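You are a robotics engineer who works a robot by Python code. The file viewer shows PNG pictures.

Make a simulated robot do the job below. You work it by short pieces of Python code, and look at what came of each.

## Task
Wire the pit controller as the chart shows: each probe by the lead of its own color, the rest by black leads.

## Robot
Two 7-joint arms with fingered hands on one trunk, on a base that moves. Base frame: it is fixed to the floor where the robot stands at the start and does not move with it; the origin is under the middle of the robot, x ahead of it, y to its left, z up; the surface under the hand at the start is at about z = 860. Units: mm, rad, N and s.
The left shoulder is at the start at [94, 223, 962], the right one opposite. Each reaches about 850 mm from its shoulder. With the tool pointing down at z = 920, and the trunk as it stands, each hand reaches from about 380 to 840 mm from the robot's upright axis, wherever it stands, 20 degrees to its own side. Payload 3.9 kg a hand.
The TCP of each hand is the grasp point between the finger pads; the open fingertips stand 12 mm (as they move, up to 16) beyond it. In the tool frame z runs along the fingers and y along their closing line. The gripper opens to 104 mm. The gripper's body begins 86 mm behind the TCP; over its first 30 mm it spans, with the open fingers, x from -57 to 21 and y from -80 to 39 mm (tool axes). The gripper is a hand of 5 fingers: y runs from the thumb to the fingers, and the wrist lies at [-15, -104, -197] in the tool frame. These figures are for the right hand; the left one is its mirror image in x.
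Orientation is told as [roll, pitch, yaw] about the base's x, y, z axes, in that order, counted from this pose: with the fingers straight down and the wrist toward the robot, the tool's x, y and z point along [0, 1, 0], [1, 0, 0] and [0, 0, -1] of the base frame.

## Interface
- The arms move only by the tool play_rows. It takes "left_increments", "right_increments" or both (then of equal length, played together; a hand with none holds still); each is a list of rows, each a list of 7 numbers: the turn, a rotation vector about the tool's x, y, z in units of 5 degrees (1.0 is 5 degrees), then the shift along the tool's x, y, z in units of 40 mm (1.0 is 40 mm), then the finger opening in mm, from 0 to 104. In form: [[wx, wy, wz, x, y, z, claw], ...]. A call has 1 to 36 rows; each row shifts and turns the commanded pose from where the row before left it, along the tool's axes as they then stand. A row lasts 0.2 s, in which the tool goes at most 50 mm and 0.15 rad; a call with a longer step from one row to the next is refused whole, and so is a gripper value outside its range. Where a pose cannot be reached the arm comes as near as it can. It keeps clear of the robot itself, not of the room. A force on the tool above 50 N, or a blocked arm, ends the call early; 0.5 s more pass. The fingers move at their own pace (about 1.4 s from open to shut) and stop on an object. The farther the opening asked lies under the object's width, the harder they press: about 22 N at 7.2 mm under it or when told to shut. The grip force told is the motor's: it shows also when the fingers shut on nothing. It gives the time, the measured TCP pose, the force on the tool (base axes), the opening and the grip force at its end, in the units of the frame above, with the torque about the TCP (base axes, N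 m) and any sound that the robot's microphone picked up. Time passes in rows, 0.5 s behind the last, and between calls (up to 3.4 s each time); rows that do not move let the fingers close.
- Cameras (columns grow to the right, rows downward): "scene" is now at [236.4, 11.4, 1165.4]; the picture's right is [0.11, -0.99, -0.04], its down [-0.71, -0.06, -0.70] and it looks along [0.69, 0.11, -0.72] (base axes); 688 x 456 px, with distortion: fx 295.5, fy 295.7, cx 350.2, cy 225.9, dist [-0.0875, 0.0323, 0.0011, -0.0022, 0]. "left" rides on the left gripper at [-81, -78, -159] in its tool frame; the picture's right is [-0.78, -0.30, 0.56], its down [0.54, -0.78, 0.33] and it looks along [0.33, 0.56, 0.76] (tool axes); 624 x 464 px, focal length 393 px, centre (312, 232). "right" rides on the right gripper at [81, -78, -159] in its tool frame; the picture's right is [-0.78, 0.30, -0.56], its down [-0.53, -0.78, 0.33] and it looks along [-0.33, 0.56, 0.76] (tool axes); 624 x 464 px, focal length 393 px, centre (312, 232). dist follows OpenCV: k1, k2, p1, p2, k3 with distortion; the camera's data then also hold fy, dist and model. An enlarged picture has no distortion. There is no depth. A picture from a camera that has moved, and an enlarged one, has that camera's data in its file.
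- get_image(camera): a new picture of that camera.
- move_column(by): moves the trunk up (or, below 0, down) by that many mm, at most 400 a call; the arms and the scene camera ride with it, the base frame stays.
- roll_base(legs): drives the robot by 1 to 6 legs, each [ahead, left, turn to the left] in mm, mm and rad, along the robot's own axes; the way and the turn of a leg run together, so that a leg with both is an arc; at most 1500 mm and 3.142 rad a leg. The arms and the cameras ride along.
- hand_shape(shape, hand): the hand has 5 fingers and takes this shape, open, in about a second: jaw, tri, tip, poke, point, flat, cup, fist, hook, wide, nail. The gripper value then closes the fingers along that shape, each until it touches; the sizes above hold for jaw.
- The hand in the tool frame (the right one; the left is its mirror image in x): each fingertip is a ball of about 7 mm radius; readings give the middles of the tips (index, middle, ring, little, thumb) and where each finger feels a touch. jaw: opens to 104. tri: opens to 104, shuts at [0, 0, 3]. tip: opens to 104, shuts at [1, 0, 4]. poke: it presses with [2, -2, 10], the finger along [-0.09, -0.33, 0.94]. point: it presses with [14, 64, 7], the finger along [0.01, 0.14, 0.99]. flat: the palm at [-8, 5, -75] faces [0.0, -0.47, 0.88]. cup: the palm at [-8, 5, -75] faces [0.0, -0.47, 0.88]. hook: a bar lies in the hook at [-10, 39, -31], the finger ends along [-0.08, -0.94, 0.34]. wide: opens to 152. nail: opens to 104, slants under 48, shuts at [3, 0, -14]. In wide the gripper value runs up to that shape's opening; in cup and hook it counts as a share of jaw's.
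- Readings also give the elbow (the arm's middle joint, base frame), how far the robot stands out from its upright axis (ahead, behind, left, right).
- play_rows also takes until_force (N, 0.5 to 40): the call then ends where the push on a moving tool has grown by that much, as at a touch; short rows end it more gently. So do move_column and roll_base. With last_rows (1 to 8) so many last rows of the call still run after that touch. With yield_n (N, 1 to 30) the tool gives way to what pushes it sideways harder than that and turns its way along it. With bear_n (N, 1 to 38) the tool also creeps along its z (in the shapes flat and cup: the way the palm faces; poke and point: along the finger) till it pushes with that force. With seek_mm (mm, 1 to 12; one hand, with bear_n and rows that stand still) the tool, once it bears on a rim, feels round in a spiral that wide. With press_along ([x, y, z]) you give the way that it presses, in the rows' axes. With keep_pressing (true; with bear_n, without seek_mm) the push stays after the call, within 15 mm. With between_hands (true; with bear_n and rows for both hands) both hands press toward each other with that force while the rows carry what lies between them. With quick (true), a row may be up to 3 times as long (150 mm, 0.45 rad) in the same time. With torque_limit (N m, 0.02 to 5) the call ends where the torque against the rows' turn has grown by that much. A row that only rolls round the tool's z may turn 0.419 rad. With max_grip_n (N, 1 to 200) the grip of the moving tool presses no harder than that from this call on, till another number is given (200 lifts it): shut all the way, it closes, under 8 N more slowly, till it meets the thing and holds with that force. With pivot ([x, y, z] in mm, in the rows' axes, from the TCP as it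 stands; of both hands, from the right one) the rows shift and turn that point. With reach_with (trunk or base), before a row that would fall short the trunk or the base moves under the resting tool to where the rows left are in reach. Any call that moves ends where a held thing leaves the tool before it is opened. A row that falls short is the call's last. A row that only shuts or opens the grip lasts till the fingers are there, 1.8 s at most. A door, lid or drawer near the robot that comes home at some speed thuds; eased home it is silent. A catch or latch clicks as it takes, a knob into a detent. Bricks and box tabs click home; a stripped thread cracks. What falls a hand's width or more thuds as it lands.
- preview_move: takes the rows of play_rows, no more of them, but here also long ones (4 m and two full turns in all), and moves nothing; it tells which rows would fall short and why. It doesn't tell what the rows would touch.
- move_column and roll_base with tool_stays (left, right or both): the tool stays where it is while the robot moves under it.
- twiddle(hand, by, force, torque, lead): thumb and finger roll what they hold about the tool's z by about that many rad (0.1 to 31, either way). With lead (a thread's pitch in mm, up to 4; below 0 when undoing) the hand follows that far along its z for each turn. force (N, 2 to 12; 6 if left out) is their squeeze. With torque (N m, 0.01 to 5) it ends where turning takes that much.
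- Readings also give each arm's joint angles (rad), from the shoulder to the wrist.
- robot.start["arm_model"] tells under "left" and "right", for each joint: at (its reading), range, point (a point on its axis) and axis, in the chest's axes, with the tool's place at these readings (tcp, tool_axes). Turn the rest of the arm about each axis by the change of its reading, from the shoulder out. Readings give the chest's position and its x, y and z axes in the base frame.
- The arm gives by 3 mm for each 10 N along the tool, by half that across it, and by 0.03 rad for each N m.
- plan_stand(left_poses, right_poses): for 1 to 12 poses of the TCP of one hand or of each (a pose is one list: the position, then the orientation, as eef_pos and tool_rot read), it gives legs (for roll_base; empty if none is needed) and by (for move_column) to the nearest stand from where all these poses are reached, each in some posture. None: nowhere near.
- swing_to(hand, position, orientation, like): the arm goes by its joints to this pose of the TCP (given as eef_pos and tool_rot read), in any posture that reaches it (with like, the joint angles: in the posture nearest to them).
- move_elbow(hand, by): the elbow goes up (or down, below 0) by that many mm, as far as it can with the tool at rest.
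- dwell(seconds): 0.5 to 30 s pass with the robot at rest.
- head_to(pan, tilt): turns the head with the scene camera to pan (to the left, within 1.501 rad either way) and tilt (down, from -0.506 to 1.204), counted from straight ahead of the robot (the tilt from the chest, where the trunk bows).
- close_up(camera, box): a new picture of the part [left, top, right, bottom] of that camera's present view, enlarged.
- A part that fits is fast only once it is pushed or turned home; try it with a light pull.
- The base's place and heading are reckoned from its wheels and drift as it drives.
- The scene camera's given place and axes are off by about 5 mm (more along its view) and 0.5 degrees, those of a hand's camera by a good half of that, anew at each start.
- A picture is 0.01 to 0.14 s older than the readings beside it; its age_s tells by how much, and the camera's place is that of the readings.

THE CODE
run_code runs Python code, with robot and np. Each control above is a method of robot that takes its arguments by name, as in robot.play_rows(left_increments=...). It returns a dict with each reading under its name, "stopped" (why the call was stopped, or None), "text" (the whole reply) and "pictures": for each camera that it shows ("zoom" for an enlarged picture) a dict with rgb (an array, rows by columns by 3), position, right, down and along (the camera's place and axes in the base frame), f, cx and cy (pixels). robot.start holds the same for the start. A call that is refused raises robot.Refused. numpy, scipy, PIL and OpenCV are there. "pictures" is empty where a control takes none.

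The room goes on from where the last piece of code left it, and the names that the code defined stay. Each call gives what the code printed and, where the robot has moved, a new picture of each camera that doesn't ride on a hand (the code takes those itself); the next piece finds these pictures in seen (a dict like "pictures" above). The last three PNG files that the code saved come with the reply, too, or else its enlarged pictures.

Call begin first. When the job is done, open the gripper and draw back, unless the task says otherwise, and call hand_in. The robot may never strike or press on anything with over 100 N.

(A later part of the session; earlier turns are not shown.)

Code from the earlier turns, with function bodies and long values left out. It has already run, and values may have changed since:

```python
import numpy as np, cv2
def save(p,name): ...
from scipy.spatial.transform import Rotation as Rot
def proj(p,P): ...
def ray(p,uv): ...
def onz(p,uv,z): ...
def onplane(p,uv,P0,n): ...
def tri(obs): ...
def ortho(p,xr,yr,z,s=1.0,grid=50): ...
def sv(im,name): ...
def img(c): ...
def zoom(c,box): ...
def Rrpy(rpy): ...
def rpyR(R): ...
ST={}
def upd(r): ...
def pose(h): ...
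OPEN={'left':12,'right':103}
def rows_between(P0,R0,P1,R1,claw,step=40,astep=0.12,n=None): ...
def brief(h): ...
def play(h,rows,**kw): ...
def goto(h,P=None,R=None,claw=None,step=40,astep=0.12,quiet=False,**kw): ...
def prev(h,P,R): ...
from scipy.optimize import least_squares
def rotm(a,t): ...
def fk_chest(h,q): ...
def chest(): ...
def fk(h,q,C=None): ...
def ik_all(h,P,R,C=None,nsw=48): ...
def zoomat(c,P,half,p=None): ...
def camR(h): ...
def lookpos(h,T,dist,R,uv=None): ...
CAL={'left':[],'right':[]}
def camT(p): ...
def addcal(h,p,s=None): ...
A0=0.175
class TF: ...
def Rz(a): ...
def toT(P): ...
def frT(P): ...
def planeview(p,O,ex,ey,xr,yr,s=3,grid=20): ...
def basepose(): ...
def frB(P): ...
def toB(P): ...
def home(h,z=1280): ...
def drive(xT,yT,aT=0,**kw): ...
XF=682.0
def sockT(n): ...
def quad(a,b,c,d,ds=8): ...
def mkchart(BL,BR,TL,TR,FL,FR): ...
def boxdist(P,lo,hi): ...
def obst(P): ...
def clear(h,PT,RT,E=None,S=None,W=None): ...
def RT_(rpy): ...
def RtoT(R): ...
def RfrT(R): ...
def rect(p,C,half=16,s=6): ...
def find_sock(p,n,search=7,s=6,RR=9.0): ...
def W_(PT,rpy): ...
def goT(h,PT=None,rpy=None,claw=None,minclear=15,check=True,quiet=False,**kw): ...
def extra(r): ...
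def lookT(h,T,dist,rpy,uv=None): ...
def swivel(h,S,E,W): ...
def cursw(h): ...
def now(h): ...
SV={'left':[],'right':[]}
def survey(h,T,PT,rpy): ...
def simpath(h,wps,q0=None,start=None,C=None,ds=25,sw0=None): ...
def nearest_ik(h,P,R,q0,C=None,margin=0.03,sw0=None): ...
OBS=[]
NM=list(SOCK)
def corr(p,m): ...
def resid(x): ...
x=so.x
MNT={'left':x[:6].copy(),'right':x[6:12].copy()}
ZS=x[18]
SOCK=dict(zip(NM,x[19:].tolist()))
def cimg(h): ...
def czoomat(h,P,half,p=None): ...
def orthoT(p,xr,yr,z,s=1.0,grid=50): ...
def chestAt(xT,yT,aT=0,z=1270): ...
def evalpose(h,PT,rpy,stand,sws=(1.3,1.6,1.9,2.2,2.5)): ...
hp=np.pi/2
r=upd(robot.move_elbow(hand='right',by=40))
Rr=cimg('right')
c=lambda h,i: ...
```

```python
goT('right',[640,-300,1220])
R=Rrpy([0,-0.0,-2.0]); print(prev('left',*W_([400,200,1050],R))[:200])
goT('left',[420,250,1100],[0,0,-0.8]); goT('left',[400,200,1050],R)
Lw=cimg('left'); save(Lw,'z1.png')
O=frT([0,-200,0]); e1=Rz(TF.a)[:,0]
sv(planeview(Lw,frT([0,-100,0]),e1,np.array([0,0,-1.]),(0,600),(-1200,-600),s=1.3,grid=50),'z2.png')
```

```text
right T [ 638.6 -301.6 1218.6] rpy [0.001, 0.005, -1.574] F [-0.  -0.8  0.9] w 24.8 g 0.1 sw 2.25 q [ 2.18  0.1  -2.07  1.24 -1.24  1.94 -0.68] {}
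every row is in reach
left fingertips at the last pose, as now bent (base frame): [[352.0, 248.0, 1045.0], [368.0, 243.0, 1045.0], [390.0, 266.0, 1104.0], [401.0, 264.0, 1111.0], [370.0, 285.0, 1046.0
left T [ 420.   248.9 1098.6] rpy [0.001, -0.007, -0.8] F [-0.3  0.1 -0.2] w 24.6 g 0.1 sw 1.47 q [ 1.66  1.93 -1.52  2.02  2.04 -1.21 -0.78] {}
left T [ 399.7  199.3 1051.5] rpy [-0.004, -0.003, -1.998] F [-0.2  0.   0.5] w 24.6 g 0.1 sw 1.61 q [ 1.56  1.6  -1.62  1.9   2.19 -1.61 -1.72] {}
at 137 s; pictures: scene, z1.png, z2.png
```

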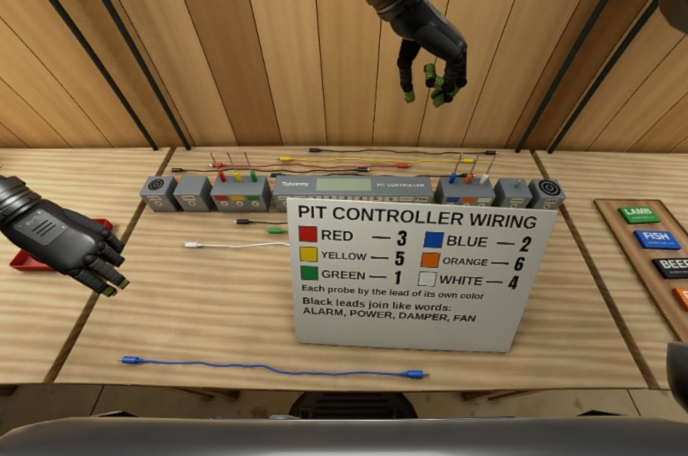

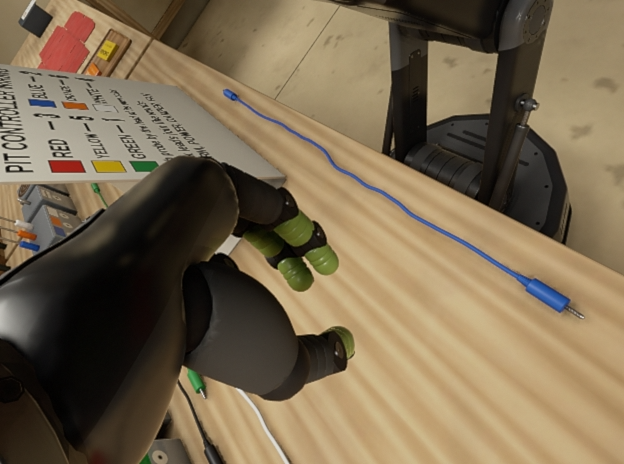

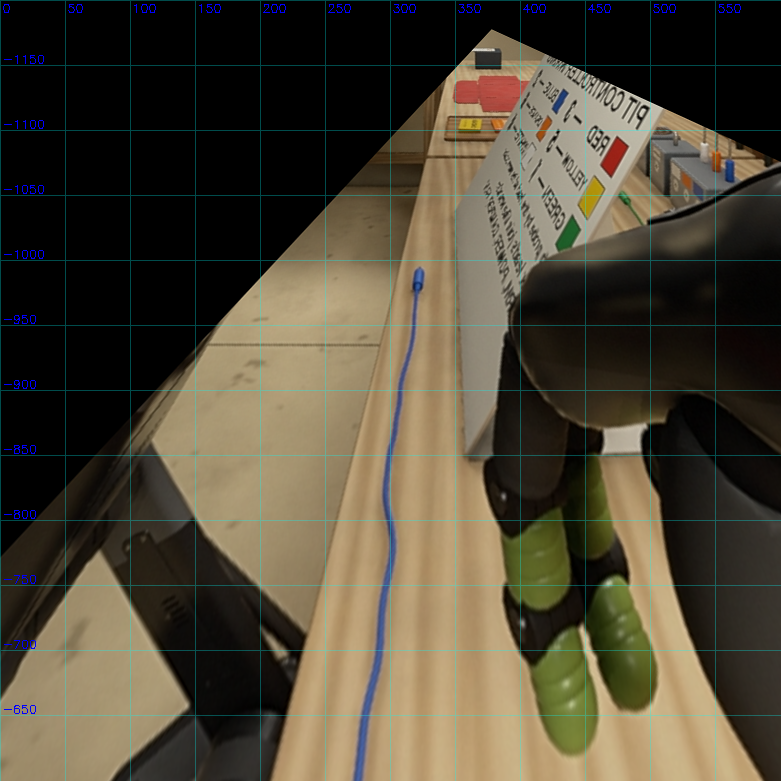

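```python
goT('left',[480,200,1150],[0,0,-0.8])
drive(230,-200,until_force=15)
def settle(h,n=6): 
    play(h,[[0,0,0,0.003,0,0,OPEN[h]]]*(n//2)+[[0,0,0,-0.003,0,0,OPEN[h]]]*(n//2))
def curclear(h):
    P,R=pose(h); _,_,pts=fk(h,ST[h+'_joint angles']); return clear(h,toT(P),RtoT(R),toT(pts[3]),toT(pts[1]))
goT('right',[635,-300,1200],[0,0,-hp])
for zz in (1100,1030,990,960,935,915):
    try: goT('right',[635,-300,zz],quiet=True,minclear=5)
    except RuntimeError as e: print(e); break
    settle('right'); now('right')
    if curclear('right')['chart'][0]<15: break
```

```text
left T [ 479.2  201.2 1151.1] rpy [0.002, 0.003, -0.8] F [ 0.3  0.  -0.2] w 24.6 g 0.2 sw 1.39 q [ 1.64  1.69 -1.36  1.99  1.98 -1.26 -0.5 ] {}
base T [ 228.86 -197.35    0.  ] -0.009 stop None []
right T [ 635.6 -300.5 1198.8] rpy [-0.001, 0.0, -1.567] F [ 0.4  0.1 -0.4] w 24.8 g 0.1 sw 2.24 q [ 2.25  0.18 -2.01  1.62 -1.14  1.91 -0.39] {}
right T [ 635.1 -298.9 1101.7] rpy [-0.003, 0.0, -1.567] F [-0.2  0.   0.2] w 24.8 g 0.1 sw 2.24 q [ 2.1   0.16 -2.1   1.7  -1.23  1.74 -0.27] {}
right T [ 636.2 -299.8 1030.6] rpy [-0.003, 0.0, -1.567] F [ 0.3 -0.2 -0.4] w 24.8 g 0.1 sw 2.22 q [ 1.96  0.13 -2.16  1.7  -1.33  1.65 -0.19] {}
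right T [ 635.3 -300.5  989.3] rpy [-0.003, 0.0, -1.57] F [ 0.4  1.1 -0.2] w 24.8 g 0.0 sw 2.15 q [ 1.84  0.13 -2.15  1.68 -1.43  1.65 -0.15] {'chart': (79.1, 'h11'), 'box': (64.8, 'h1')}
right T [ 633.7 -298.9  960.3] rpy [-0.003, 0.0, -1.57] F [-0.2  0.1  0.2] w 24.8 g 0.0 sw 2.12 q [ 1.76  0.12 -2.16  1.65 -1.49  1.64 -0.13] {'chart': (75.1, 'h11'), 'box': (43.5, 'h1')}
right T [ 634.9 -301.   935.6] rpy [-0.003, 0.0, -1.57] F [ 0.5 -0.3 -0.1] w 24.8 g 0.0 sw 2.06 q [ 1.68  0.13 -2.14  1.62 -1.57  1.66 -0.13] {'chart': (73.2, 'fore'), 'box': (31.0, 'h1'), 'table': (75.6, 'h1')}
right T [ 635.1 -300.3  913.8] rpy [-0.003, 0.0, -1.57] F [-1.  -0.4 -1. ] w 24.8 g 0.1 sw 2.06 q [ 1.64  0.12 -2.16  1.59 -1.59  1.63 -0.12] {'chart': (66.9, 'fore'), 'box': (29.8, 'h3'), 'table': (53.8, 'h1')}
at 156 s; pictures: scene
```

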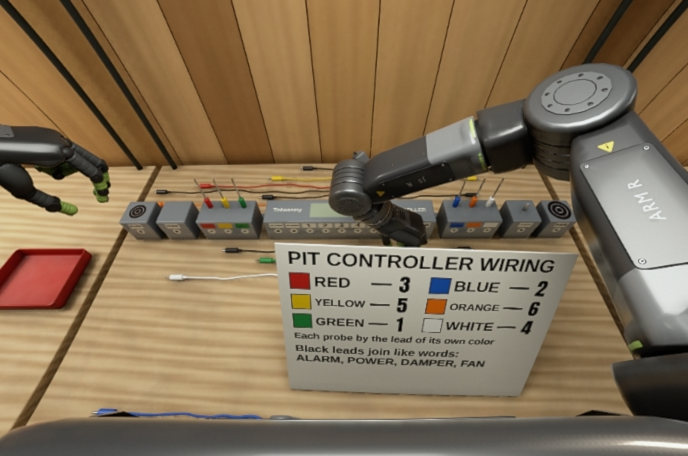

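```python
goT('right',[635,-300,1200])
RV={'left':[],'right':[]}
for h,T,s in [('right',[712,-693,935],-1),('left',[712,307,935],1)]:
    first=True
    for yaw,rp,d in [(0.4,(0,-0.2),340),(0.9,(0,0),330),(1.57,(0,0),320),(1.57,(0,0),420),(2.1,(0,0),330),(2.6,(0,0),330),(1.57,(0.3*s,0),340),(1.2,(-0.3*s,0),360)]:
        rpy=[rp[0],rp[1],s*yaw]; P=lookT(h,T,d,rpy)
        try:
            if first: goT(h,[P[0],P[1],1200],rpy,quiet=True); first=False
            goT(h,P,rpy,quiet=True)
        except RuntimeError as e: print(h,yaw,P,str(e)[:150]); continue
        upd(robot.dwell(seconds=0.5)); p=img(h); addcal(h,p); z=zoomat(h,frT(T),75,p); RV[h].append((p,z,dict(ST))); now(h)
    P=toT(pose(h)[0]); goT(h,[P[0],P[1],1200],quiet=True)
sv(np.vstack([np.hstack([cv2.resize(v[1]['rgb'],(234,174)) for v in RV[h]]+[np.zeros((174,234,3),np.uint8)]*(8-len(RV[h]))) for h in RV]),'z1.png')
```

```text
right T [ 636.3 -298.8 1199.7] rpy [-0.003, 0.0, -1.57] F [-0.9 -0.1  0.7] w 24.8 g 0.0 sw 2.26 q [ 2.26  0.18 -2.02  1.62 -1.13  1.9  -0.4 ] {}
right T [ 580.2 -718.9 1053.5] rpy [-0.002, -0.196, -0.403] F [ 0.3 -0.2 -0.5] w 24.8 g 0.1 sw 1.35 q [ 2.24  1.98 -2.2   2.16 -2.33  1.05 -2.39] {}
right T [ 601.8 -676.3 1063.1] rpy [-0.002, -0.006, -0.901] F [1.5 0.1 0.5] w 24.8 g 0.1 sw 1.60 q [ 2.13  1.55 -2.17  2.14 -2.24  1.48 -1.62] {}
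right T [ 632.  -614.8 1056.6] rpy [-0.004, 0.003, -1.568] F [0.  0.6 0.3] w 24.8 g 0.1 sw 1.83 q [ 1.95  1.08 -2.1   1.93 -1.92  1.79 -0.79] {}
right T [ 635.7 -565.5 1143.3] rpy [-0.002, 0.001, -1.568] F [ 0.4 -0.9 -0.6] w 24.8 g 0.0 sw 1.83 q [ 2.14  0.95 -2.07  1.93 -1.71  1.93 -0.75] {}
right T [ 687.1 -583.8 1063.9] rpy [0.006, 0.004, -2.098] F [-0.1 -1.  -1. ] w 24.8 g 0.1 sw 1.96 q [ 1.9   0.76 -2.12  1.48 -1.57  1.87 -0.44] {'needle': (59.3, 'h12')}
right T [ 745.4 -585.5 1064.7] rpy [-0.0, -0.006, -2.601] F [0.  0.  0.5] w 24.8 g 0.0 sw 2.01 q [ 1.74  0.5  -2.06  0.79 -1.38  2.   -0.35] {'needle': (75.4, 'h12')}
right T [ 678.7 -603.5 1090. ] rpy [-0.3, 0.0, -1.567] F [-0.2  0.1  0.7] w 24.8 g 0.0 sw 1.97 q [ 1.97  0.79 -2.15  1.49 -1.67  1.89 -1.12] {}
right T [ 563.1 -645.2 1059.1] rpy [0.301, 0.009, -1.202] F [-0.4 -0.3 -1.1] w 24.8 g 0.0 sw 1.53 q [ 2.12  1.73 -2.17  2.38 -2.37  1.53 -1.16] {'chart': (79.1, 'h20')}
left T [ 575.3  334.  1054.2] rpy [0.004, -0.197, 0.402] F [0.6 0.1 0. ] w 24.6 g 0.0 sw 1.68 q [ 1.49  1.93 -1.65  2.14  0.86 -0.8   0.93] {}
left T [ 601.5  291.5 1063.6] rpy [0.003, -0.002, 0.897] F [-0.1 -0.1  0.3] w 24.6 g 0.0 sw 1.58 q [ 1.52  1.6  -1.55  2.11  0.92 -1.47  1.46] {}
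left T [ 634.   228.8 1056.5] rpy [-0.005, -0.003, 1.565] F [0.1 0.7 0.5] w 24.6 g 0.0 sw 1.57 q [ 1.48  1.18 -1.52  1.93  1.03 -1.97  2.22] {}
left T [ 638.5  179.2 1141.7] rpy [0.002, 0.006, 1.574] F [-0.9 -0.6 -0.7] w 24.6 g 0.0 sw 1.72 q [ 2.01  1.03 -1.91  1.92  1.35 -2.01  2.34] {}
left T [ 685.   198.3 1062.1] rpy [0.0, 0.002, 2.101] F [-0.6  0.9 -0.6] w 24.6 g 0.0 sw 1.92 q [ 1.87  0.82 -2.07  1.48  1.53 -1.9   2.68] {'needle': (58.8, 'h12')}
left T [ 745.2  197.8 1064.1] rpy [-0.003, -0.007, 2.601] F [ 0.3  0.9 -0.6] w 24.6 g 0.0 sw 1.95 q [ 1.71  0.54 -2.    0.79  1.69 -2.02  2.77] {'needle': (73.8, 'h12')}
left T [ 677.8  219.1 1091.7] rpy [0.296, 0.001, 1.568] F [-0.9  1.4  0.9] w 24.6 g 0.1 sw 1.92 q [ 1.94  0.85 -2.11  1.49  1.42 -1.91  2.  ] {}
left T [ 564.2  262.2 1059.8] rpy [-0.302, 0.005, 1.201] F [-0.1 -0.1 -0.1] w 24.6 g 0.1 sw 1.51 q [ 2.07  1.78 -2.12  2.36  0.77 -1.5   1.93] {}
at 205 s; pictures: scene, z1.png
```

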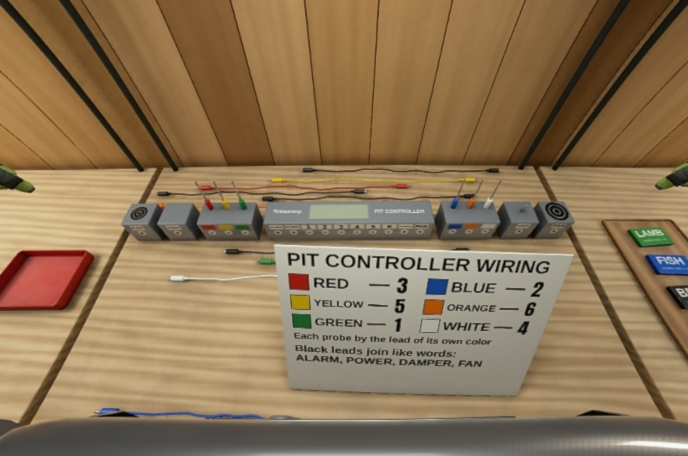

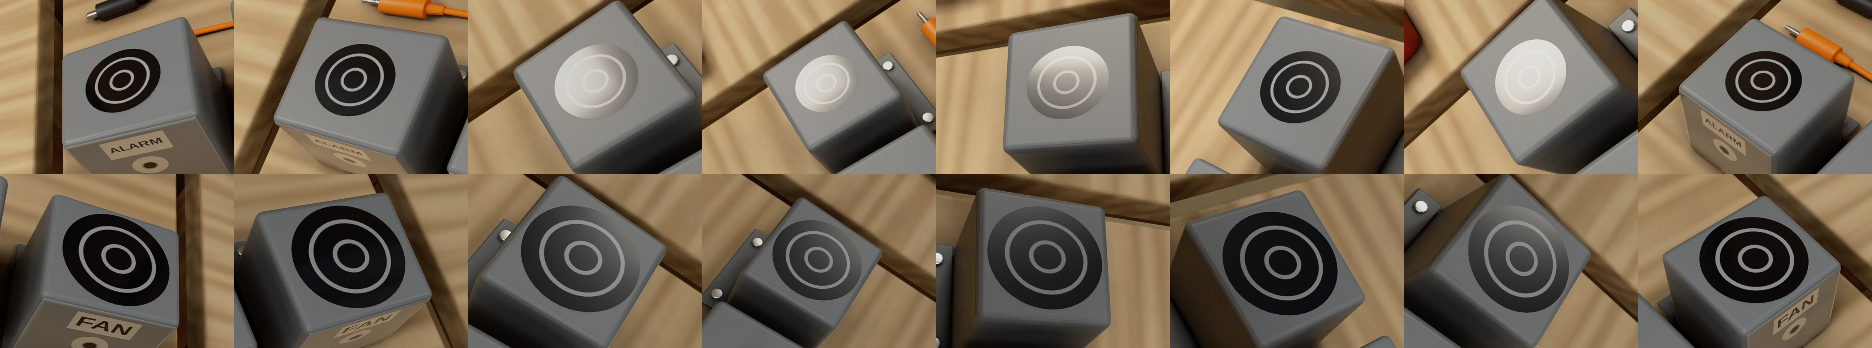

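```python
def find_ring(p,C,rad,s=5,search=12):
    half=rad+search; g=np.arange(-half,half+1e-6,1/s); U,V=np.meshgrid(g,g)
    P=frT(np.stack([C[0]-V,C[1]-U,np.full_like(U,C[2])],-1)); uv=proj(p,P).astype(np.float32)
    im=cv2.remap(p['rgb'],uv[...,0],uv[...,1],cv2.INTER_CUBIC).astype(np.float32).mean(2)
    hpv=cv2.GaussianBlur(im,(0,0),1.5)-cv2.GaussianBlur(im,(0,0),8); hpv/=np.sqrt(cv2.GaussianBlur(hpv**2,(0,0),20))+0.5
    best=None
    t=np.arange(-rad,rad+1e-6,1/s); r=np.hypot(*np.meshgrid(t,t))
    for k in np.arange(0.8,1.2,0.02):
        T=np.exp(-((r-rad*0.9*k*0.9)/0.7)**2)+np.exp(-((r-rad*0.9*k*0.9*0.425)/0.7)**2)
        m=cv2.matchTemplate(hpv,T.astype(np.float32),cv2.TM_CCOEFF_NORMED)
        if best is None or m.max()>best[0]: best=(m.max(),m,k)
    _,m,k=best; j,i=np.unravel_index(np.argmax(m),m.shape)
    di=0.5*(m[j,i-1]-m[j,i+1])/(m[j,i-1]-2*m[j,i]+m[j,i+1]); dj=0.5*(m[j-1,i]-m[j+1,i])/(m[j-1,i]-2*m[j,i]+m[j+1,i])
    X=np.array(C,float)+[search-(j+dj)/s,search-(i+di)/s,0]
    return dict(X=X,uv=proj(p,frT(X)),score=m.max(),k=k)
ROBS=[]
for h,C,rad in [('left',[712,307,935],16),('right',[712,-693,935],21)]:
    for p,z,s in RV[h]:
        zc=corr(z,MNT[h]); f=find_ring(zc,C,rad); print(h,f['X'],round(f['score'],2),round(f['k'],2))
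        if f['score']>0.35: ROBS.append((h,2,z,f['uv']))
        for n in ('ALARM','FAN'):
            g=find_sock(zc,n,search=6)
            if g and g['score']>0.85: OBS.append((h,2,z,n,g['uv'])); print('   ',n,g['X'])
def scene_socks(ys=(260,60,-130,-290,-480,-650),search=14,m=None):
    p=img('scene'); out=[]
    for y in ys:
        z=zoomat('scene',frT([XF,y,ZS]),60,p); zc=corr(z,m) if m is not None else z
        for n in SOCK:
            f=find_sock(zc,n,search=search,s=4)
            if f and f['score']>0.8: out.append((z,n,f))
    return out
sc=scene_socks()
for z,n,f in sc: print(n,f['X']-sockT(n),round(f['score'],2)); OBS.append(('scene',2,z,n,f['uv']))
```

```text
left [714.63 305.25 935.  ] 0.9 1.06
left [715.01 307.22 935.  ] 0.91 1.06
left [716.61 305.99 935.  ] 0.79 1.06
left [716.29 305.85 935.  ] 0.75 1.06
left [718.01 307.52 935.  ] 0.81 1.06
left [717.52 307.82 935.  ] 0.9 1.06
left [717.1  307.62 935.  ] 0.62 1.06
left [716.65 306.52 935.  ] 0.9 1.06
right [ 712.25 -692.7   935.  ] 0.83 1.12
right [ 714.06 -692.88  935.  ] 0.83 1.12
right [ 713.94 -692.47  935.  ] 0.84 1.12
right [ 714.29 -693.    935.  ] 0.84 1.12
right [ 715.9 -693.8  935. ] 0.84 1.12
right [ 716.3  -693.05  935.  ] 0.83 1.12
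right [ 712.95 -692.85  935.  ] 0.84 1.12
right [ 713.62 -692.54  935.  ] 0.82 1.12
ALARM [  0.   -11.52   6.25] 0.94
POWER [  0.   -10.66   6.06] 0.93
red [ 0.   -9.8   5.92] 0.94
yellow [ 0.   -9.32  5.92] 0.94
green [ 0.   -9.03  5.8 ] 0.95
cALARM [ 0.   -8.46  5.72] 0.94
cALARM [ 0.   -8.47  5.67] 0.94
cPOWER [ 0.   -8.14  5.64] 0.92
c1 [ 0.   -7.9   5.61] 0.88
c2 [ 0.   -7.69  5.55] 0.87
c3 [ 0.   -7.56  5.4 ] 0.94
c4 [ 0.   -7.38  5.44] 0.94
c3 [ 0.   -7.47  5.41] 0.95
c4 [ 0.   -7.27  5.41] 0.94
c5 [ 0.   -6.98  5.28] 0.95
c6 [ 0.   -6.82  5.31] 0.94
cDAMPER [ 0.   -6.67  5.18] 0.92
cFAN [ 0.   -6.41  5.11] 0.93
cFAN [ 0.   -6.35  5.22] 0.93
blue [ 0.   -5.85  5.12] 0.92
orange [ 0.   -5.93  5.05] 0.94
white [ 0.   -6.02  4.97] 0.94
DAMPER [ 0.   -6.12  4.75] 0.93
FAN [ 0.   -6.05  4.61] 0.93
at 205 s; pictures: 282_zoom.png, 283_zoom.png, 284_zoom.png
```

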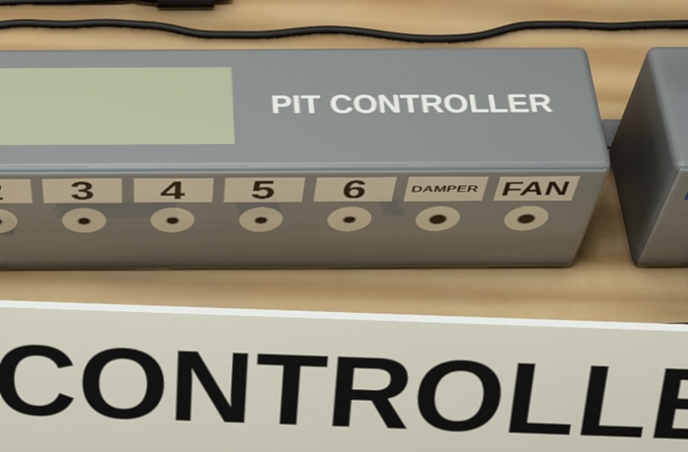

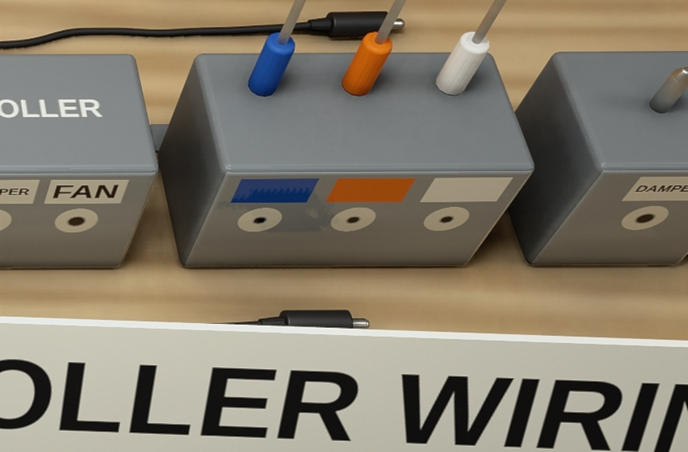

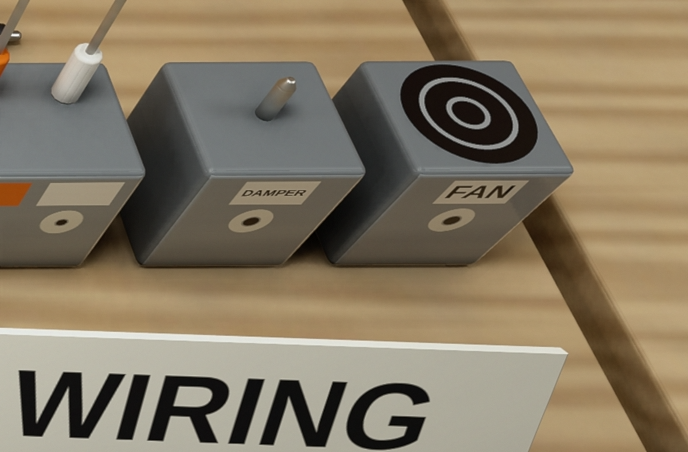

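```python
def sock_view(h,ys,k,half=100,search=7):
    upd(robot.dwell(seconds=0.5)); p=img(h); addcal(h,p); cnt=0
    for y in ys:
        z=zoomat(h,frT([XF,y,ZS]),half,p); zc=corr(z,MNT[h])
        for n in SOCK:
            f=find_sock(zc,n,search=search,s=5)
            if f and f['score']>0.85: OBS.append((h,k,z,n,f['uv'])); cnt+=1
    print(h,cnt)
for h,T,d,rpy in [('left',[682,260,900],340,[0,-0.45,0.0]),('left',[682,90,900],340,[0,-0.45,-0.3]),('left',[682,-60,900],400,[0.2,-0.3,-0.8]),
                  ('right',[682,-650,900],340,[0,-0.45,-0.4]),('right',[682,-600,900],380,[0,-0.3,-0.5])]:
    P=lookT(h,T,d,rpy)
    try: goT(h,P,rpy); sock_view(h,[T[1]-40,T[1]+40],2)
    except RuntimeError as e: print(h,P,e)
goT('left',[560,200,1200],[0,0,0],quiet=True)
goT('right',[560,-680,1200],quiet=True); goT('right',[600,-450,1190],[0,0,0]); sock_view('right',[-200,-330,-470],2)
goT('right',[590,-250,1190],[0,0,0.1]); sock_view('right',[-60,-180,-300],2)
goT('right',[600,-450,1250],[0,0,0],quiet=True)
goT('left',[590,-100,1190],[0,0,-0.1]); sock_view('left',[-60,-180,-300],2)
goT('left',[560,120,1250],[0,0,0],quiet=True)
def resid(x):
    m={'left':x[:6],'right':x[6:12],'scene':x[12:18]}; reg={0:x[18:21]*[1,0,1],1:x[21:24],2:x[24:27]}; zs=x[27]; ring={'left':np.r_[x[28:30],x[32]],'right':np.r_[x[30:32],x[32]]}; ys=dict(zip(NM,x[33:])); out=[]
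    for h,k,z,X,uv in [(h,k,z,[XF,ys[n],zs],uv) for h,k,z,n,uv in OBS]+[(h,k,z,ring[h],uv) for h,k,z,uv in ROBS]:
        q=corr(z,m[h]); X=Rz(A0+reg[k][2]*1e-3)@X+[reg[k][0],reg[k][1],0]
        d=ray(q,uv); v=X-q['position']; e=v-d*(d@v); out+= [e@q['right'],e@q['down']]
    return np.r_[out,x[:3]*0.1,x[3:6]*0.06,x[6:9]*0.1,x[9:12]*0.06,x[12:15]*0.06,x[15:18]*0.035,x[19]]
x0=np.r_[MNT['left'],MNT['right'],np.zeros(6),np.zeros(9),900,715,307,714,-693,935,[SOCK[n] for n in NM]]
so=least_squares(resid,x0,loss='soft_l1',f_scale=0.4); x=so.x; r_=resid(x)[:-19].reshape(-1,2)
print(len(r_),'rms',np.sqrt((r_**2).mean()),np.abs(r_).max()); print(x[:18].reshape(3,6),x[18:27].reshape(3,3),x[27:33]); print(dict(zip(NM,x[33:].round(2).tolist())))
cov=np.linalg.inv(so.jac.T@so.jac)*0.3**2; print(np.sqrt(np.diag(cov))[:33])
print(r_[len(OBS):].T)
for key in set((o[0],o[1]) for o in OBS):
    e=np.array([e for o,e in zip(OBS,r_) if (o[0],o[1])==key]); print(key,len(e),e.mean(0),e.std(0))
```

```text
left T [542.2 338.3 985.2] rpy [0.003, -0.45, -0.002] F [-0.8  0.4 -0.7] w 24.6 g 0.0 sw 2.06 q [ 1.32  2.02 -1.96  1.96  1.29  0.14  0.12] {}
left 2
left T [572.4 203.8 987.4] rpy [0.001, -0.45, -0.303] F [0.2 0.3 0.3] w 24.6 g 0.0 sw 1.84 q [ 1.67  1.94 -2.19  2.15  1.26 -0.06 -0.04] {}
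left 4
left T [ 590.8   88.3 1057.7] rpy [0.2, -0.301, -0.795] F [0.3 0.  0.9] w 24.6 g 0.1 sw 1.65 q [ 1.76  1.71 -1.99  2.34  1.29 -0.46 -0.12] {}
left 5
right [ 524.22 -666.74  986.17] path: {'ok': False, 'why': 'unreach at [ 549. -655. 1115.]', 'worst': {'chart': (120.7, 'h14'), 'box': (232.9, 'h1'), 'needle': (223.9, 'h1'), 'table': (278.1, 'h12'), 'wall': (355.3, 'h1'), 'lamp': (344.9, 'h22')}}
right [ 510.85 -593.53 1033.57] path: {'ok': False, 'why': 'unreach at [ 545. -627. 1138.]', 'worst': {'chart': (112.1, 'h12'), 'box': (252.4, 'h1'), 'needle': (239.0, 'h1'), 'table': (298.9, 'h0'), 'wall': (358.9, 'h3'), 'lamp': (342.0, 'h22')}}
right T [ 599.7 -450.4 1186.9] rpy [-0.005, -0.007, -0.008] F [-0.1  0.4  0.4] w 24.8 g 0.0 sw 1.59 q [ 2.19  1.23 -1.8   2.34 -1.77  1.39 -2.01] {}
right 8
right T [ 589.3 -250.2 1192.4] rpy [-0.003, 0.0, 0.105] F [-0.1  0.1 -0.4] w 24.8 g 0.0 sw 1.93 q [ 2.14  0.55 -1.71  2.24 -1.74  1.4  -1.52] {}
right 14
left T [ 589.7 -101.5 1191. ] rpy [0.001, 0.006, -0.091] F [-0.1  0.4 -0.1] w 24.6 g 0.1 sw 1.71 q [ 2.    0.74 -1.55  2.31  1.37 -1.54  1.5 ] {}
left 15
163 rms 0.4428166182865215 1.2710017333912147
[[-2.36  3.28 -2.92  5.88 -1.28 -0.09]
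 [ 0.82  2.42  3.58  8.38 -6.5   0.62]
 [-4.1   0.8  -0.95 -1.65 -4.05 -0.96]] [[ 1.99  0.    7.65]
 [ 4.65  2.52 -3.89]
 [ 5.02  2.27 -3.82]] [ 899.94  715.28  306.72  713.19 -695.16  934.58]
{'ALARM': 306.79, 'POWER': 216.99, 'red': 131.95, 'yellow': 91.91, 'green': 51.62, 'cALARM': -27.13, 'cPOWER': -64.38, 'c1': -101.41, 'c2': -138.59, 'c3': -175.68, 'c4': -212.67, 'c5': -249.8, 'c6': -286.75, 'cDAMPER': -323.83, 'cFAN': -361.07, 'blue': -439.6, 'orange': -479.84, 'white': -519.85, 'DAMPER': -604.98, 'FAN': -695.16}
[0.82 0.67 0.5  1.36 1.45 0.75 0.88 0.88 0.53 1.71 1.77 0.92 0.85 3.88 0.55 5.6  1.06 0.6  0.51 0.3  3.71 0.46 2.46 0.45 0.46 2.48 0.66 0.49 0.43 2.54 0.45
 2.53 0.62]
[[-0.91  1.18 -0.05 -0.02 -0.63 -0.06  0.52 -0.18  0.24 -0.01 -0.36 -0.22  0.61  0.2  -1.27  0.01]
 [ 0.04 -0.56 -0.53 -0.61  0.37 -0.14  1.    0.31  0.07  0.84 -0.16  0.02  0.89 -0.7  -0.67 -0.1 ]]
('scene', 2) 24 [0. 0.] [0.11 0.02]
('left', 1) 34 [ 0.2  -0.17] [0.27 0.27]
('right', 2) 22 [0.26 0.26] [0.13 0.13]
('left', 0) 10 [0.35 0.15] [0.3 0.6]
('right', 1) 31 [-0.19 -0.33] [0.22 0.55]
('left', 2) 26 [-0.59  0.18] [0.64 0.21]
at 230 s; pictures: scene, 318_zoom.png, 319_zoom.png, 320_zoom.png
```

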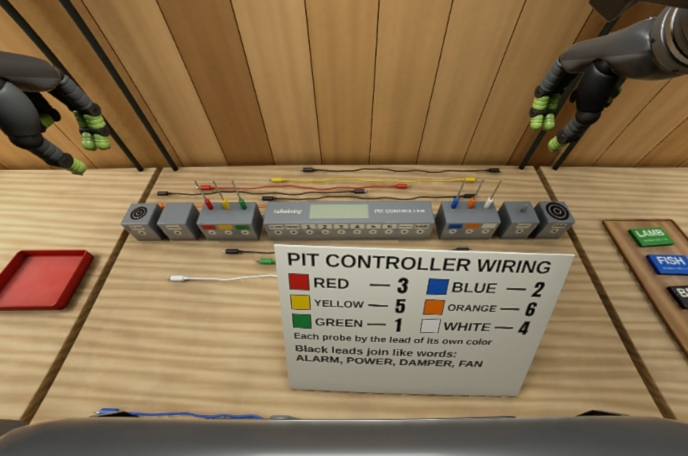

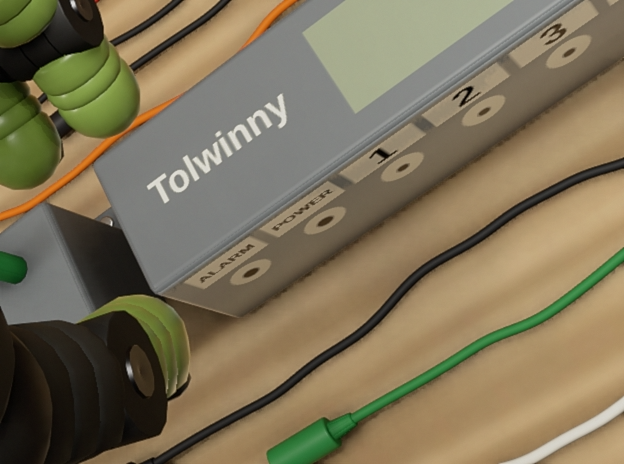

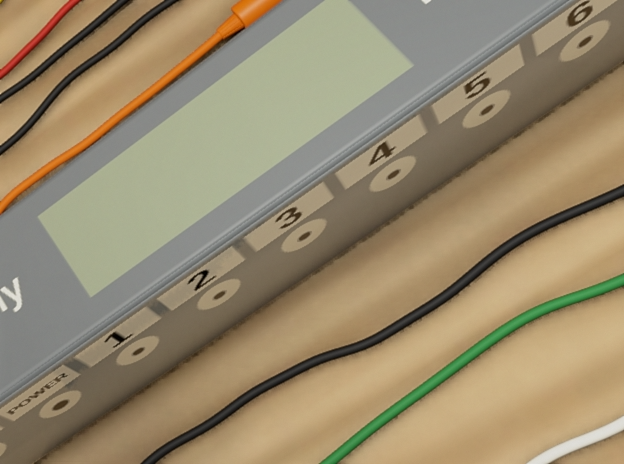

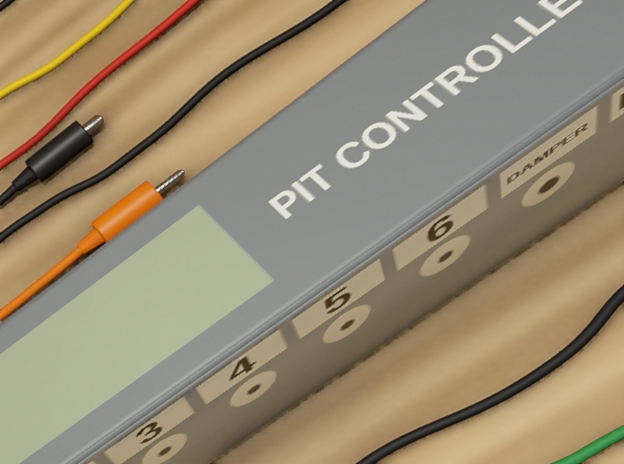

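```python
MNT={'left':x[:6].copy(),'right':x[6:12].copy(),'scene':x[12:18].copy()}; ZS=x[27]; SOCK=dict(zip(NM,x[33:].tolist()))
TF.a=A0+x[26]*1e-3; TF.o=np.array([x[24],x[25],0])
def register(verbose=True):
    if abs(ST['head pan, tilt'][0])>0.02 or abs(ST['head pan, tilt'][1]-0.95)>0.02: upd(robot.head_to(pan=0,tilt=0.95))
    upd(robot.dwell(seconds=0.7))
    yb=toT(basepose()[0])[1]
    p=img('scene'); ys=[y for y in (260,60,-130,-290,-480,-650) if 60<proj(p,frT([XF,y,ZS]))[0]<630]
    sc=scene_socks(ys,search=14,m=MNT['scene'])
    if len(sc)<2: print('registration failed',len(sc)); return False
    def f(v):
        out=[]
        for z,n,o in sc:
            q=corr(z,MNT['scene']); X=Rz(TF.a+v[2]*1e-3)@(sockT(n)-[XF,yb,0])+frT([XF,yb,0])+[v[0],v[1],0]
            d=ray(q,o['uv']); w=X-q['position']; e=w-d*(d@w); out+=[e@q['right'],e@q['down']]
        return np.r_[out,v[2]*0.02]
    s=least_squares(f,np.zeros(3),loss='soft_l1',f_scale=0.3); v=s.x
    c=frT([XF,yb,0])+[v[0],v[1],0]; TF.a+=v[2]*1e-3; TF.o=c-Rz(TF.a)@[XF,yb,0]
    if verbose: print('reg n=%d shift %s rms %.2f base %s'%(len(sc),v,np.sqrt((s.fun[:-1]**2).mean()),toT(basepose()[0]).round(0)))
    return True
register()
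# mount of camera in tool frame (mean of readings)
MT={}
for h in('left','right'):
    MT[h]=(np.mean([c[0] for c in CAL[h]],0),Rot.from_matrix([c[1] for c in CAL[h]]).mean().as_matrix())
    print(h,len(CAL[h]),MT[h][0],np.std([c[0] for c in CAL[h]],0),np.std([Rot.from_matrix(MT[h][1].T@c[1]).as_rotvec() for c in CAL[h]],0)*1e3)
evalpose('left',[585,206,865],[0,0,np.pi],(230,-300))
evalpose('left',[660,-213,900],[0,0,hp],(230,-300))
evalpose('right',[588,-353,865],[0,0,-np.pi],(230,-300))
evalpose('right',[660,-520,900],[0,0,-hp],(230,-300))
```

```text
reg n=25 shift [ 0.02 -0.02 -0.09] rms 0.09 base [ 228. -198.    0.]
left 20 [ -81.01  -78.27 -157.94] [1.19 0.89 0.71] [1.32 1.4  1.13]
right 15 [  80.75  -77.61 -159.1 ] [1.21 1.2  0.55] [1.04 1.11 1.2 ]
left [585, 206, 865] [0.   0.   3.14] (230, -300) reach 563
   sw 1.6 [[1.06, -1.72, 1.88, 0.05]] {'needle': (34.0, 'h22')}
   sw 1.9 [[1.06, -1.49, 1.74, 0.06]] {'needle': (34.0, 'h22')}
   sw 2.2 [[1.06, -1.2, 1.56, 0.02]] {'needle': (34.0, 'h22')}
left [660, -213, 900] [0.   0.   1.57] (230, -300) reach 502
   sw 1.6 [[1.43, 1.18, -1.92, 2.88], [1.43, -1.96, 1.92, -0.26]] {'chart': (17.5, 'upper'), 'box': (4.0, 'h3')}
   sw 1.9 [[1.43, 1.45, -1.7, 2.94], [1.43, -1.69, 1.7, -0.2]] {'box': (4.0, 'h3')}
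   sw 2.2 [[1.43, 1.65, -1.52, 2.95], [1.43, -1.5, 1.52, -0.2]] {'box': (4.0, 'h3')}
   sw 2.5 [[1.43, 1.84, -1.34, 2.92], [1.43, -1.3, 1.34, -0.23]] {'box': (4.0, 'h3')}
right [588, -353, 865] [ 0.    0.   -3.14] (230, -300) reach 531
   sw 1.3 [[1.27, 1.68, -1.74, -2.11], [1.27, -1.46, 1.74, 1.04]] {'chart': (12.5, 'upper'), 'needle': (27.3, 'h23')}
   sw 1.6 [[1.27, 1.88, -1.58, -2.14], [1.27, -1.26, 1.58, 1.0]] {'chart': (23.6, 'upper'), 'needle': (27.3, 'h23')}
   sw 1.9 [[1.27, 2.17, -1.39, -2.23], [1.27, -0.98, 1.39, 0.91]] {'chart': (29.8, 'h2'), 'needle': (27.3, 'h23')}
   sw 2.2 [[1.27, 2.4, -1.27, -2.34], [1.27, -0.74, 1.27, 0.8]] {'chart': (29.8, 'h2'), 'needle': (27.3, 'h23')}
right [660, -520, 900] [ 0.    0.   -1.57] (230, -300) reach 453
   sw 1.6 [[1.67, 1.04, -1.9, 2.74], [1.67, -2.11, 1.9, -0.4]] {'box': (4.0, 'h3'), 'needle': (16.0, 'h23')}
   sw 1.9 [[1.67, 1.23, -1.72, 2.83], [1.67, -1.92, 1.72, -0.31]] {'box': (4.0, 'h3'), 'needle': (16.0, 'h23')}
   sw 2.2 [[1.67, 1.45, -1.46, 2.89], [1.67, -1.69, 1.46, -0.25]] {'box': (4.0, 'h3'), 'needle': (16.0, 'h23')}
at 231 s; pictures: scene, 329_zoom.png, 330_zoom.png, 331_zoom.png
```

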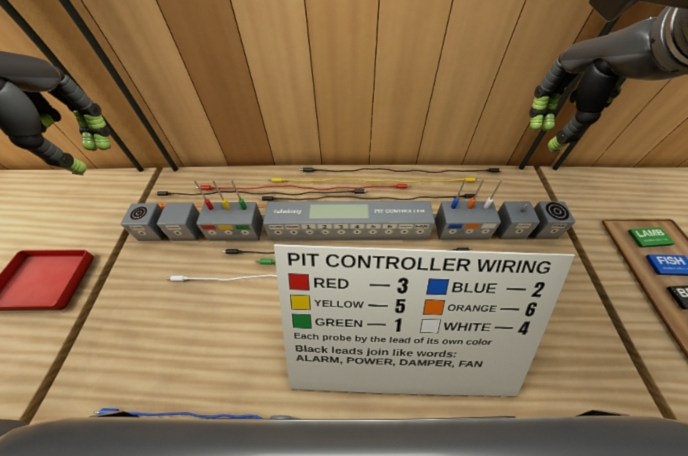

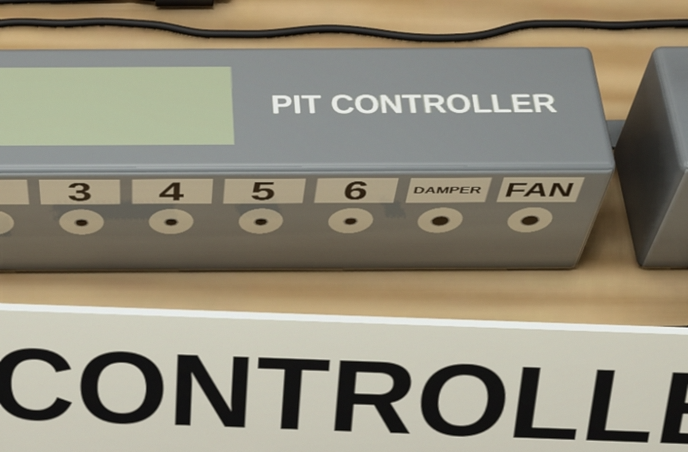

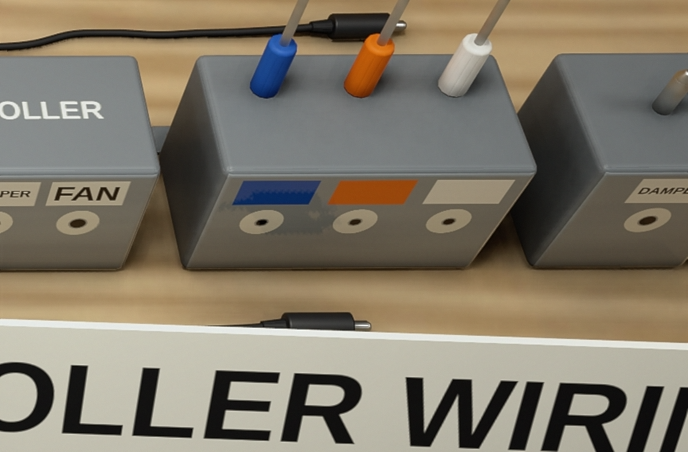

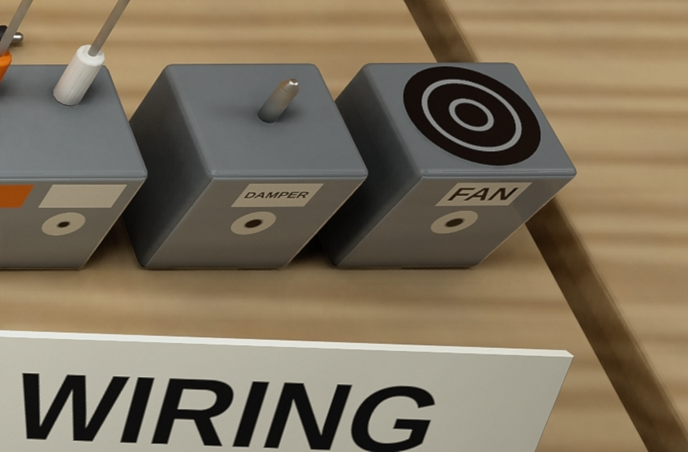

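```python
def tpose(h,p=None):
    p=p or img(h); c,M=camT(p); R=M@MT[h][1].T; return c-R@MT[h][0],R
def swing(h,PT,rpy,branch,sw=1.9):
    P,R=W_(PT,rpy); so=[o for o in ik_all(h,P,R,nsw=72) if o['m']>0.05 and np.sign(o['q'][5])==branch]
    o=min(so,key=lambda o:abs(swivel(h,o['S'],o['E'],o['W'])-sw)+0.1*np.abs(o['q'][:3]-ST[h+'_joint angles'][:3]).sum())
    r=upd(robot.swing_to(hand=h,position=P.tolist(),orientation=rpyR(R).tolist(),like=o['q'].tolist())); print(extra(r),r['stopped']); now(h)
goT('left',[600,200,1220],[0,0,0.6])
swing('left',[600,200,1220],[0,0,1.2],+1)
drive(230,-300,until_force=15); register()
now('left');now('right')
```

```text
left T [ 600.8  201.6 1220.8] rpy [-0.005, 0.0, 0.607] F [ 0.3  0.5 -0.5] w 24.6 g 0.0 sw 1.35 q [ 2.03  1.44 -1.53  2.17  1.27 -1.77  1.23] {}
[] None
left T [ 601.8  198.9 1219.8] rpy [-0.002, -0.005, 1.203] F [ 0.3  0.5 -0.1] w 24.6 g 0.1 sw 1.82 q [ 2.71  1.1  -2.42  2.09 -1.69  1.8  -1.22] {}
base T [ 228.2  -302.38    0.  ] 0.003 stop None []
reg n=24 shift [-0.13  0.41 -1.41] rms 0.08 base [ 228. -303.    0.]
left T [ 600.1  101.  1219.6] rpy [0.0, -0.001, 1.212] F [-0.4  0.2  0.1] w 24.6 g 0.2 sw 1.82 q [ 2.71  1.1  -2.42  2.09 -1.69  1.8  -1.23] {}
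right T [ 603.4 -550.9 1245.8] rpy [0.003, 0.002, 0.01] F [-0.4 -0.6 -0.4] w 24.8 g 0.1 sw 1.54 q [ 2.28  1.18 -1.72  2.24 -1.6   1.48 -2.09] {}
at 243 s; pictures: scene, 342_zoom.png, 343_zoom.png, 344_zoom.png
```

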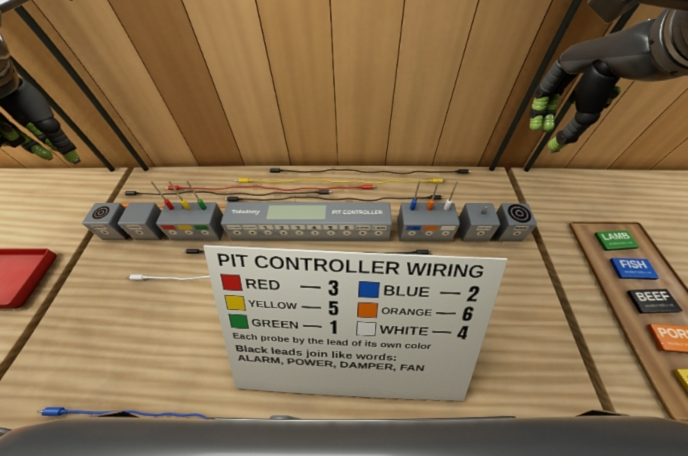

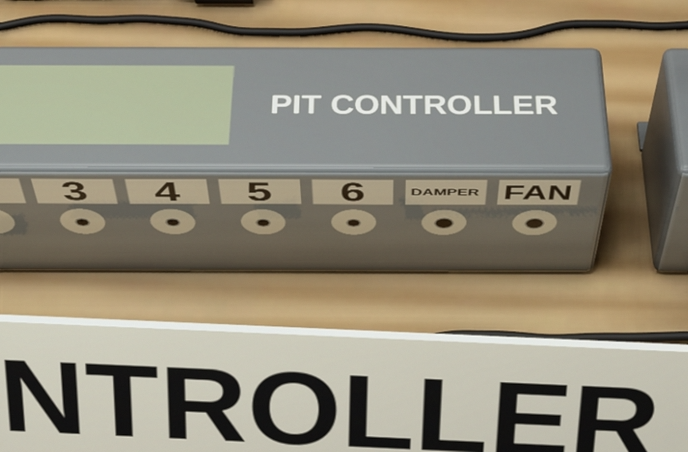

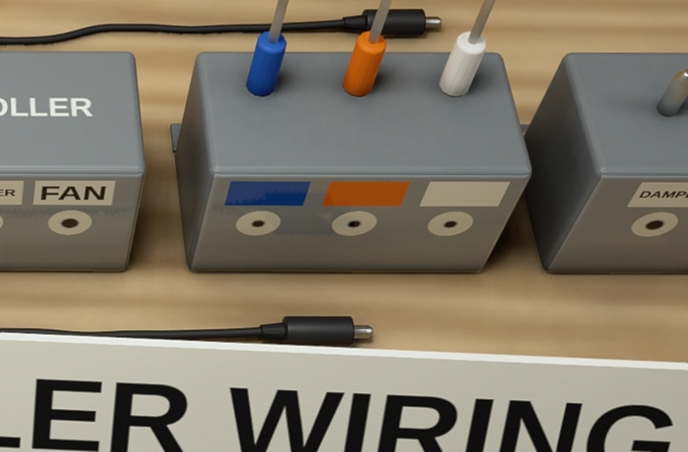

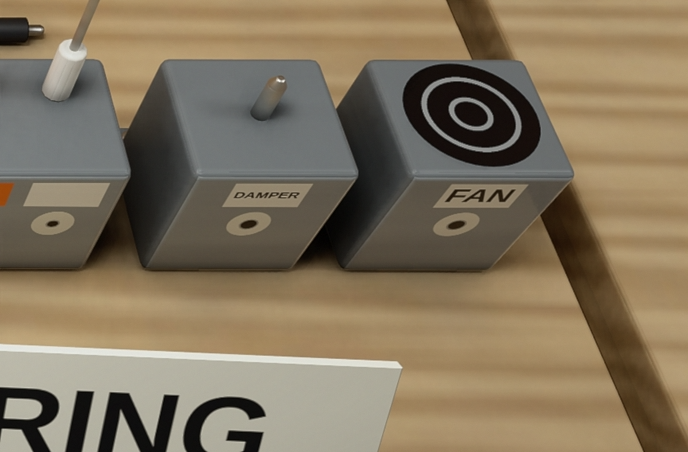

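```python
def tiny(): sv(np.zeros((8,8,3),np.uint8),'t.png')
goT('left',[585,206,1050],[0,0,2.3],quiet=True)
goT('left',[585,206,930],[0,0,np.pi-1e-3],claw=28)
def topview(h,CT,half=40,zh=62,s=8,z=866.5,name='z1.png'):
    p=img(h); zz=corr(zoomat(h,frT([CT[0],CT[1],z]),zh,corr(p,MNT[h])),MNT[h])
    im=orthoT(zz,(CT[0]-half,CT[0]+half),(CT[1]-half,CT[1]+half),z,s,10)
    if name: sv(im,name)
    return zz,p
upd(robot.dwell(seconds=0.5))
zz,p=topview('left',[585,206],zh=75); save(zz,'z2.png'); save(p,'z3.png')
```

```text
left T [585.4 206.7 929.4] rpy [0.0, 0.003, 3.138] F [-0.1 -0.3 -0.7] w 26.8 g 0.0 sw 2.09 q [ 1.65  1.02 -2.21  1.19 -1.25  1.7   0.07] {'box': (59.3, 'h12'), 'needle': (67.9, 'h20'), 'table': (69.3, 'h0')}
at 249 s; pictures: scene, z1.png, z2.png, z3.png
```

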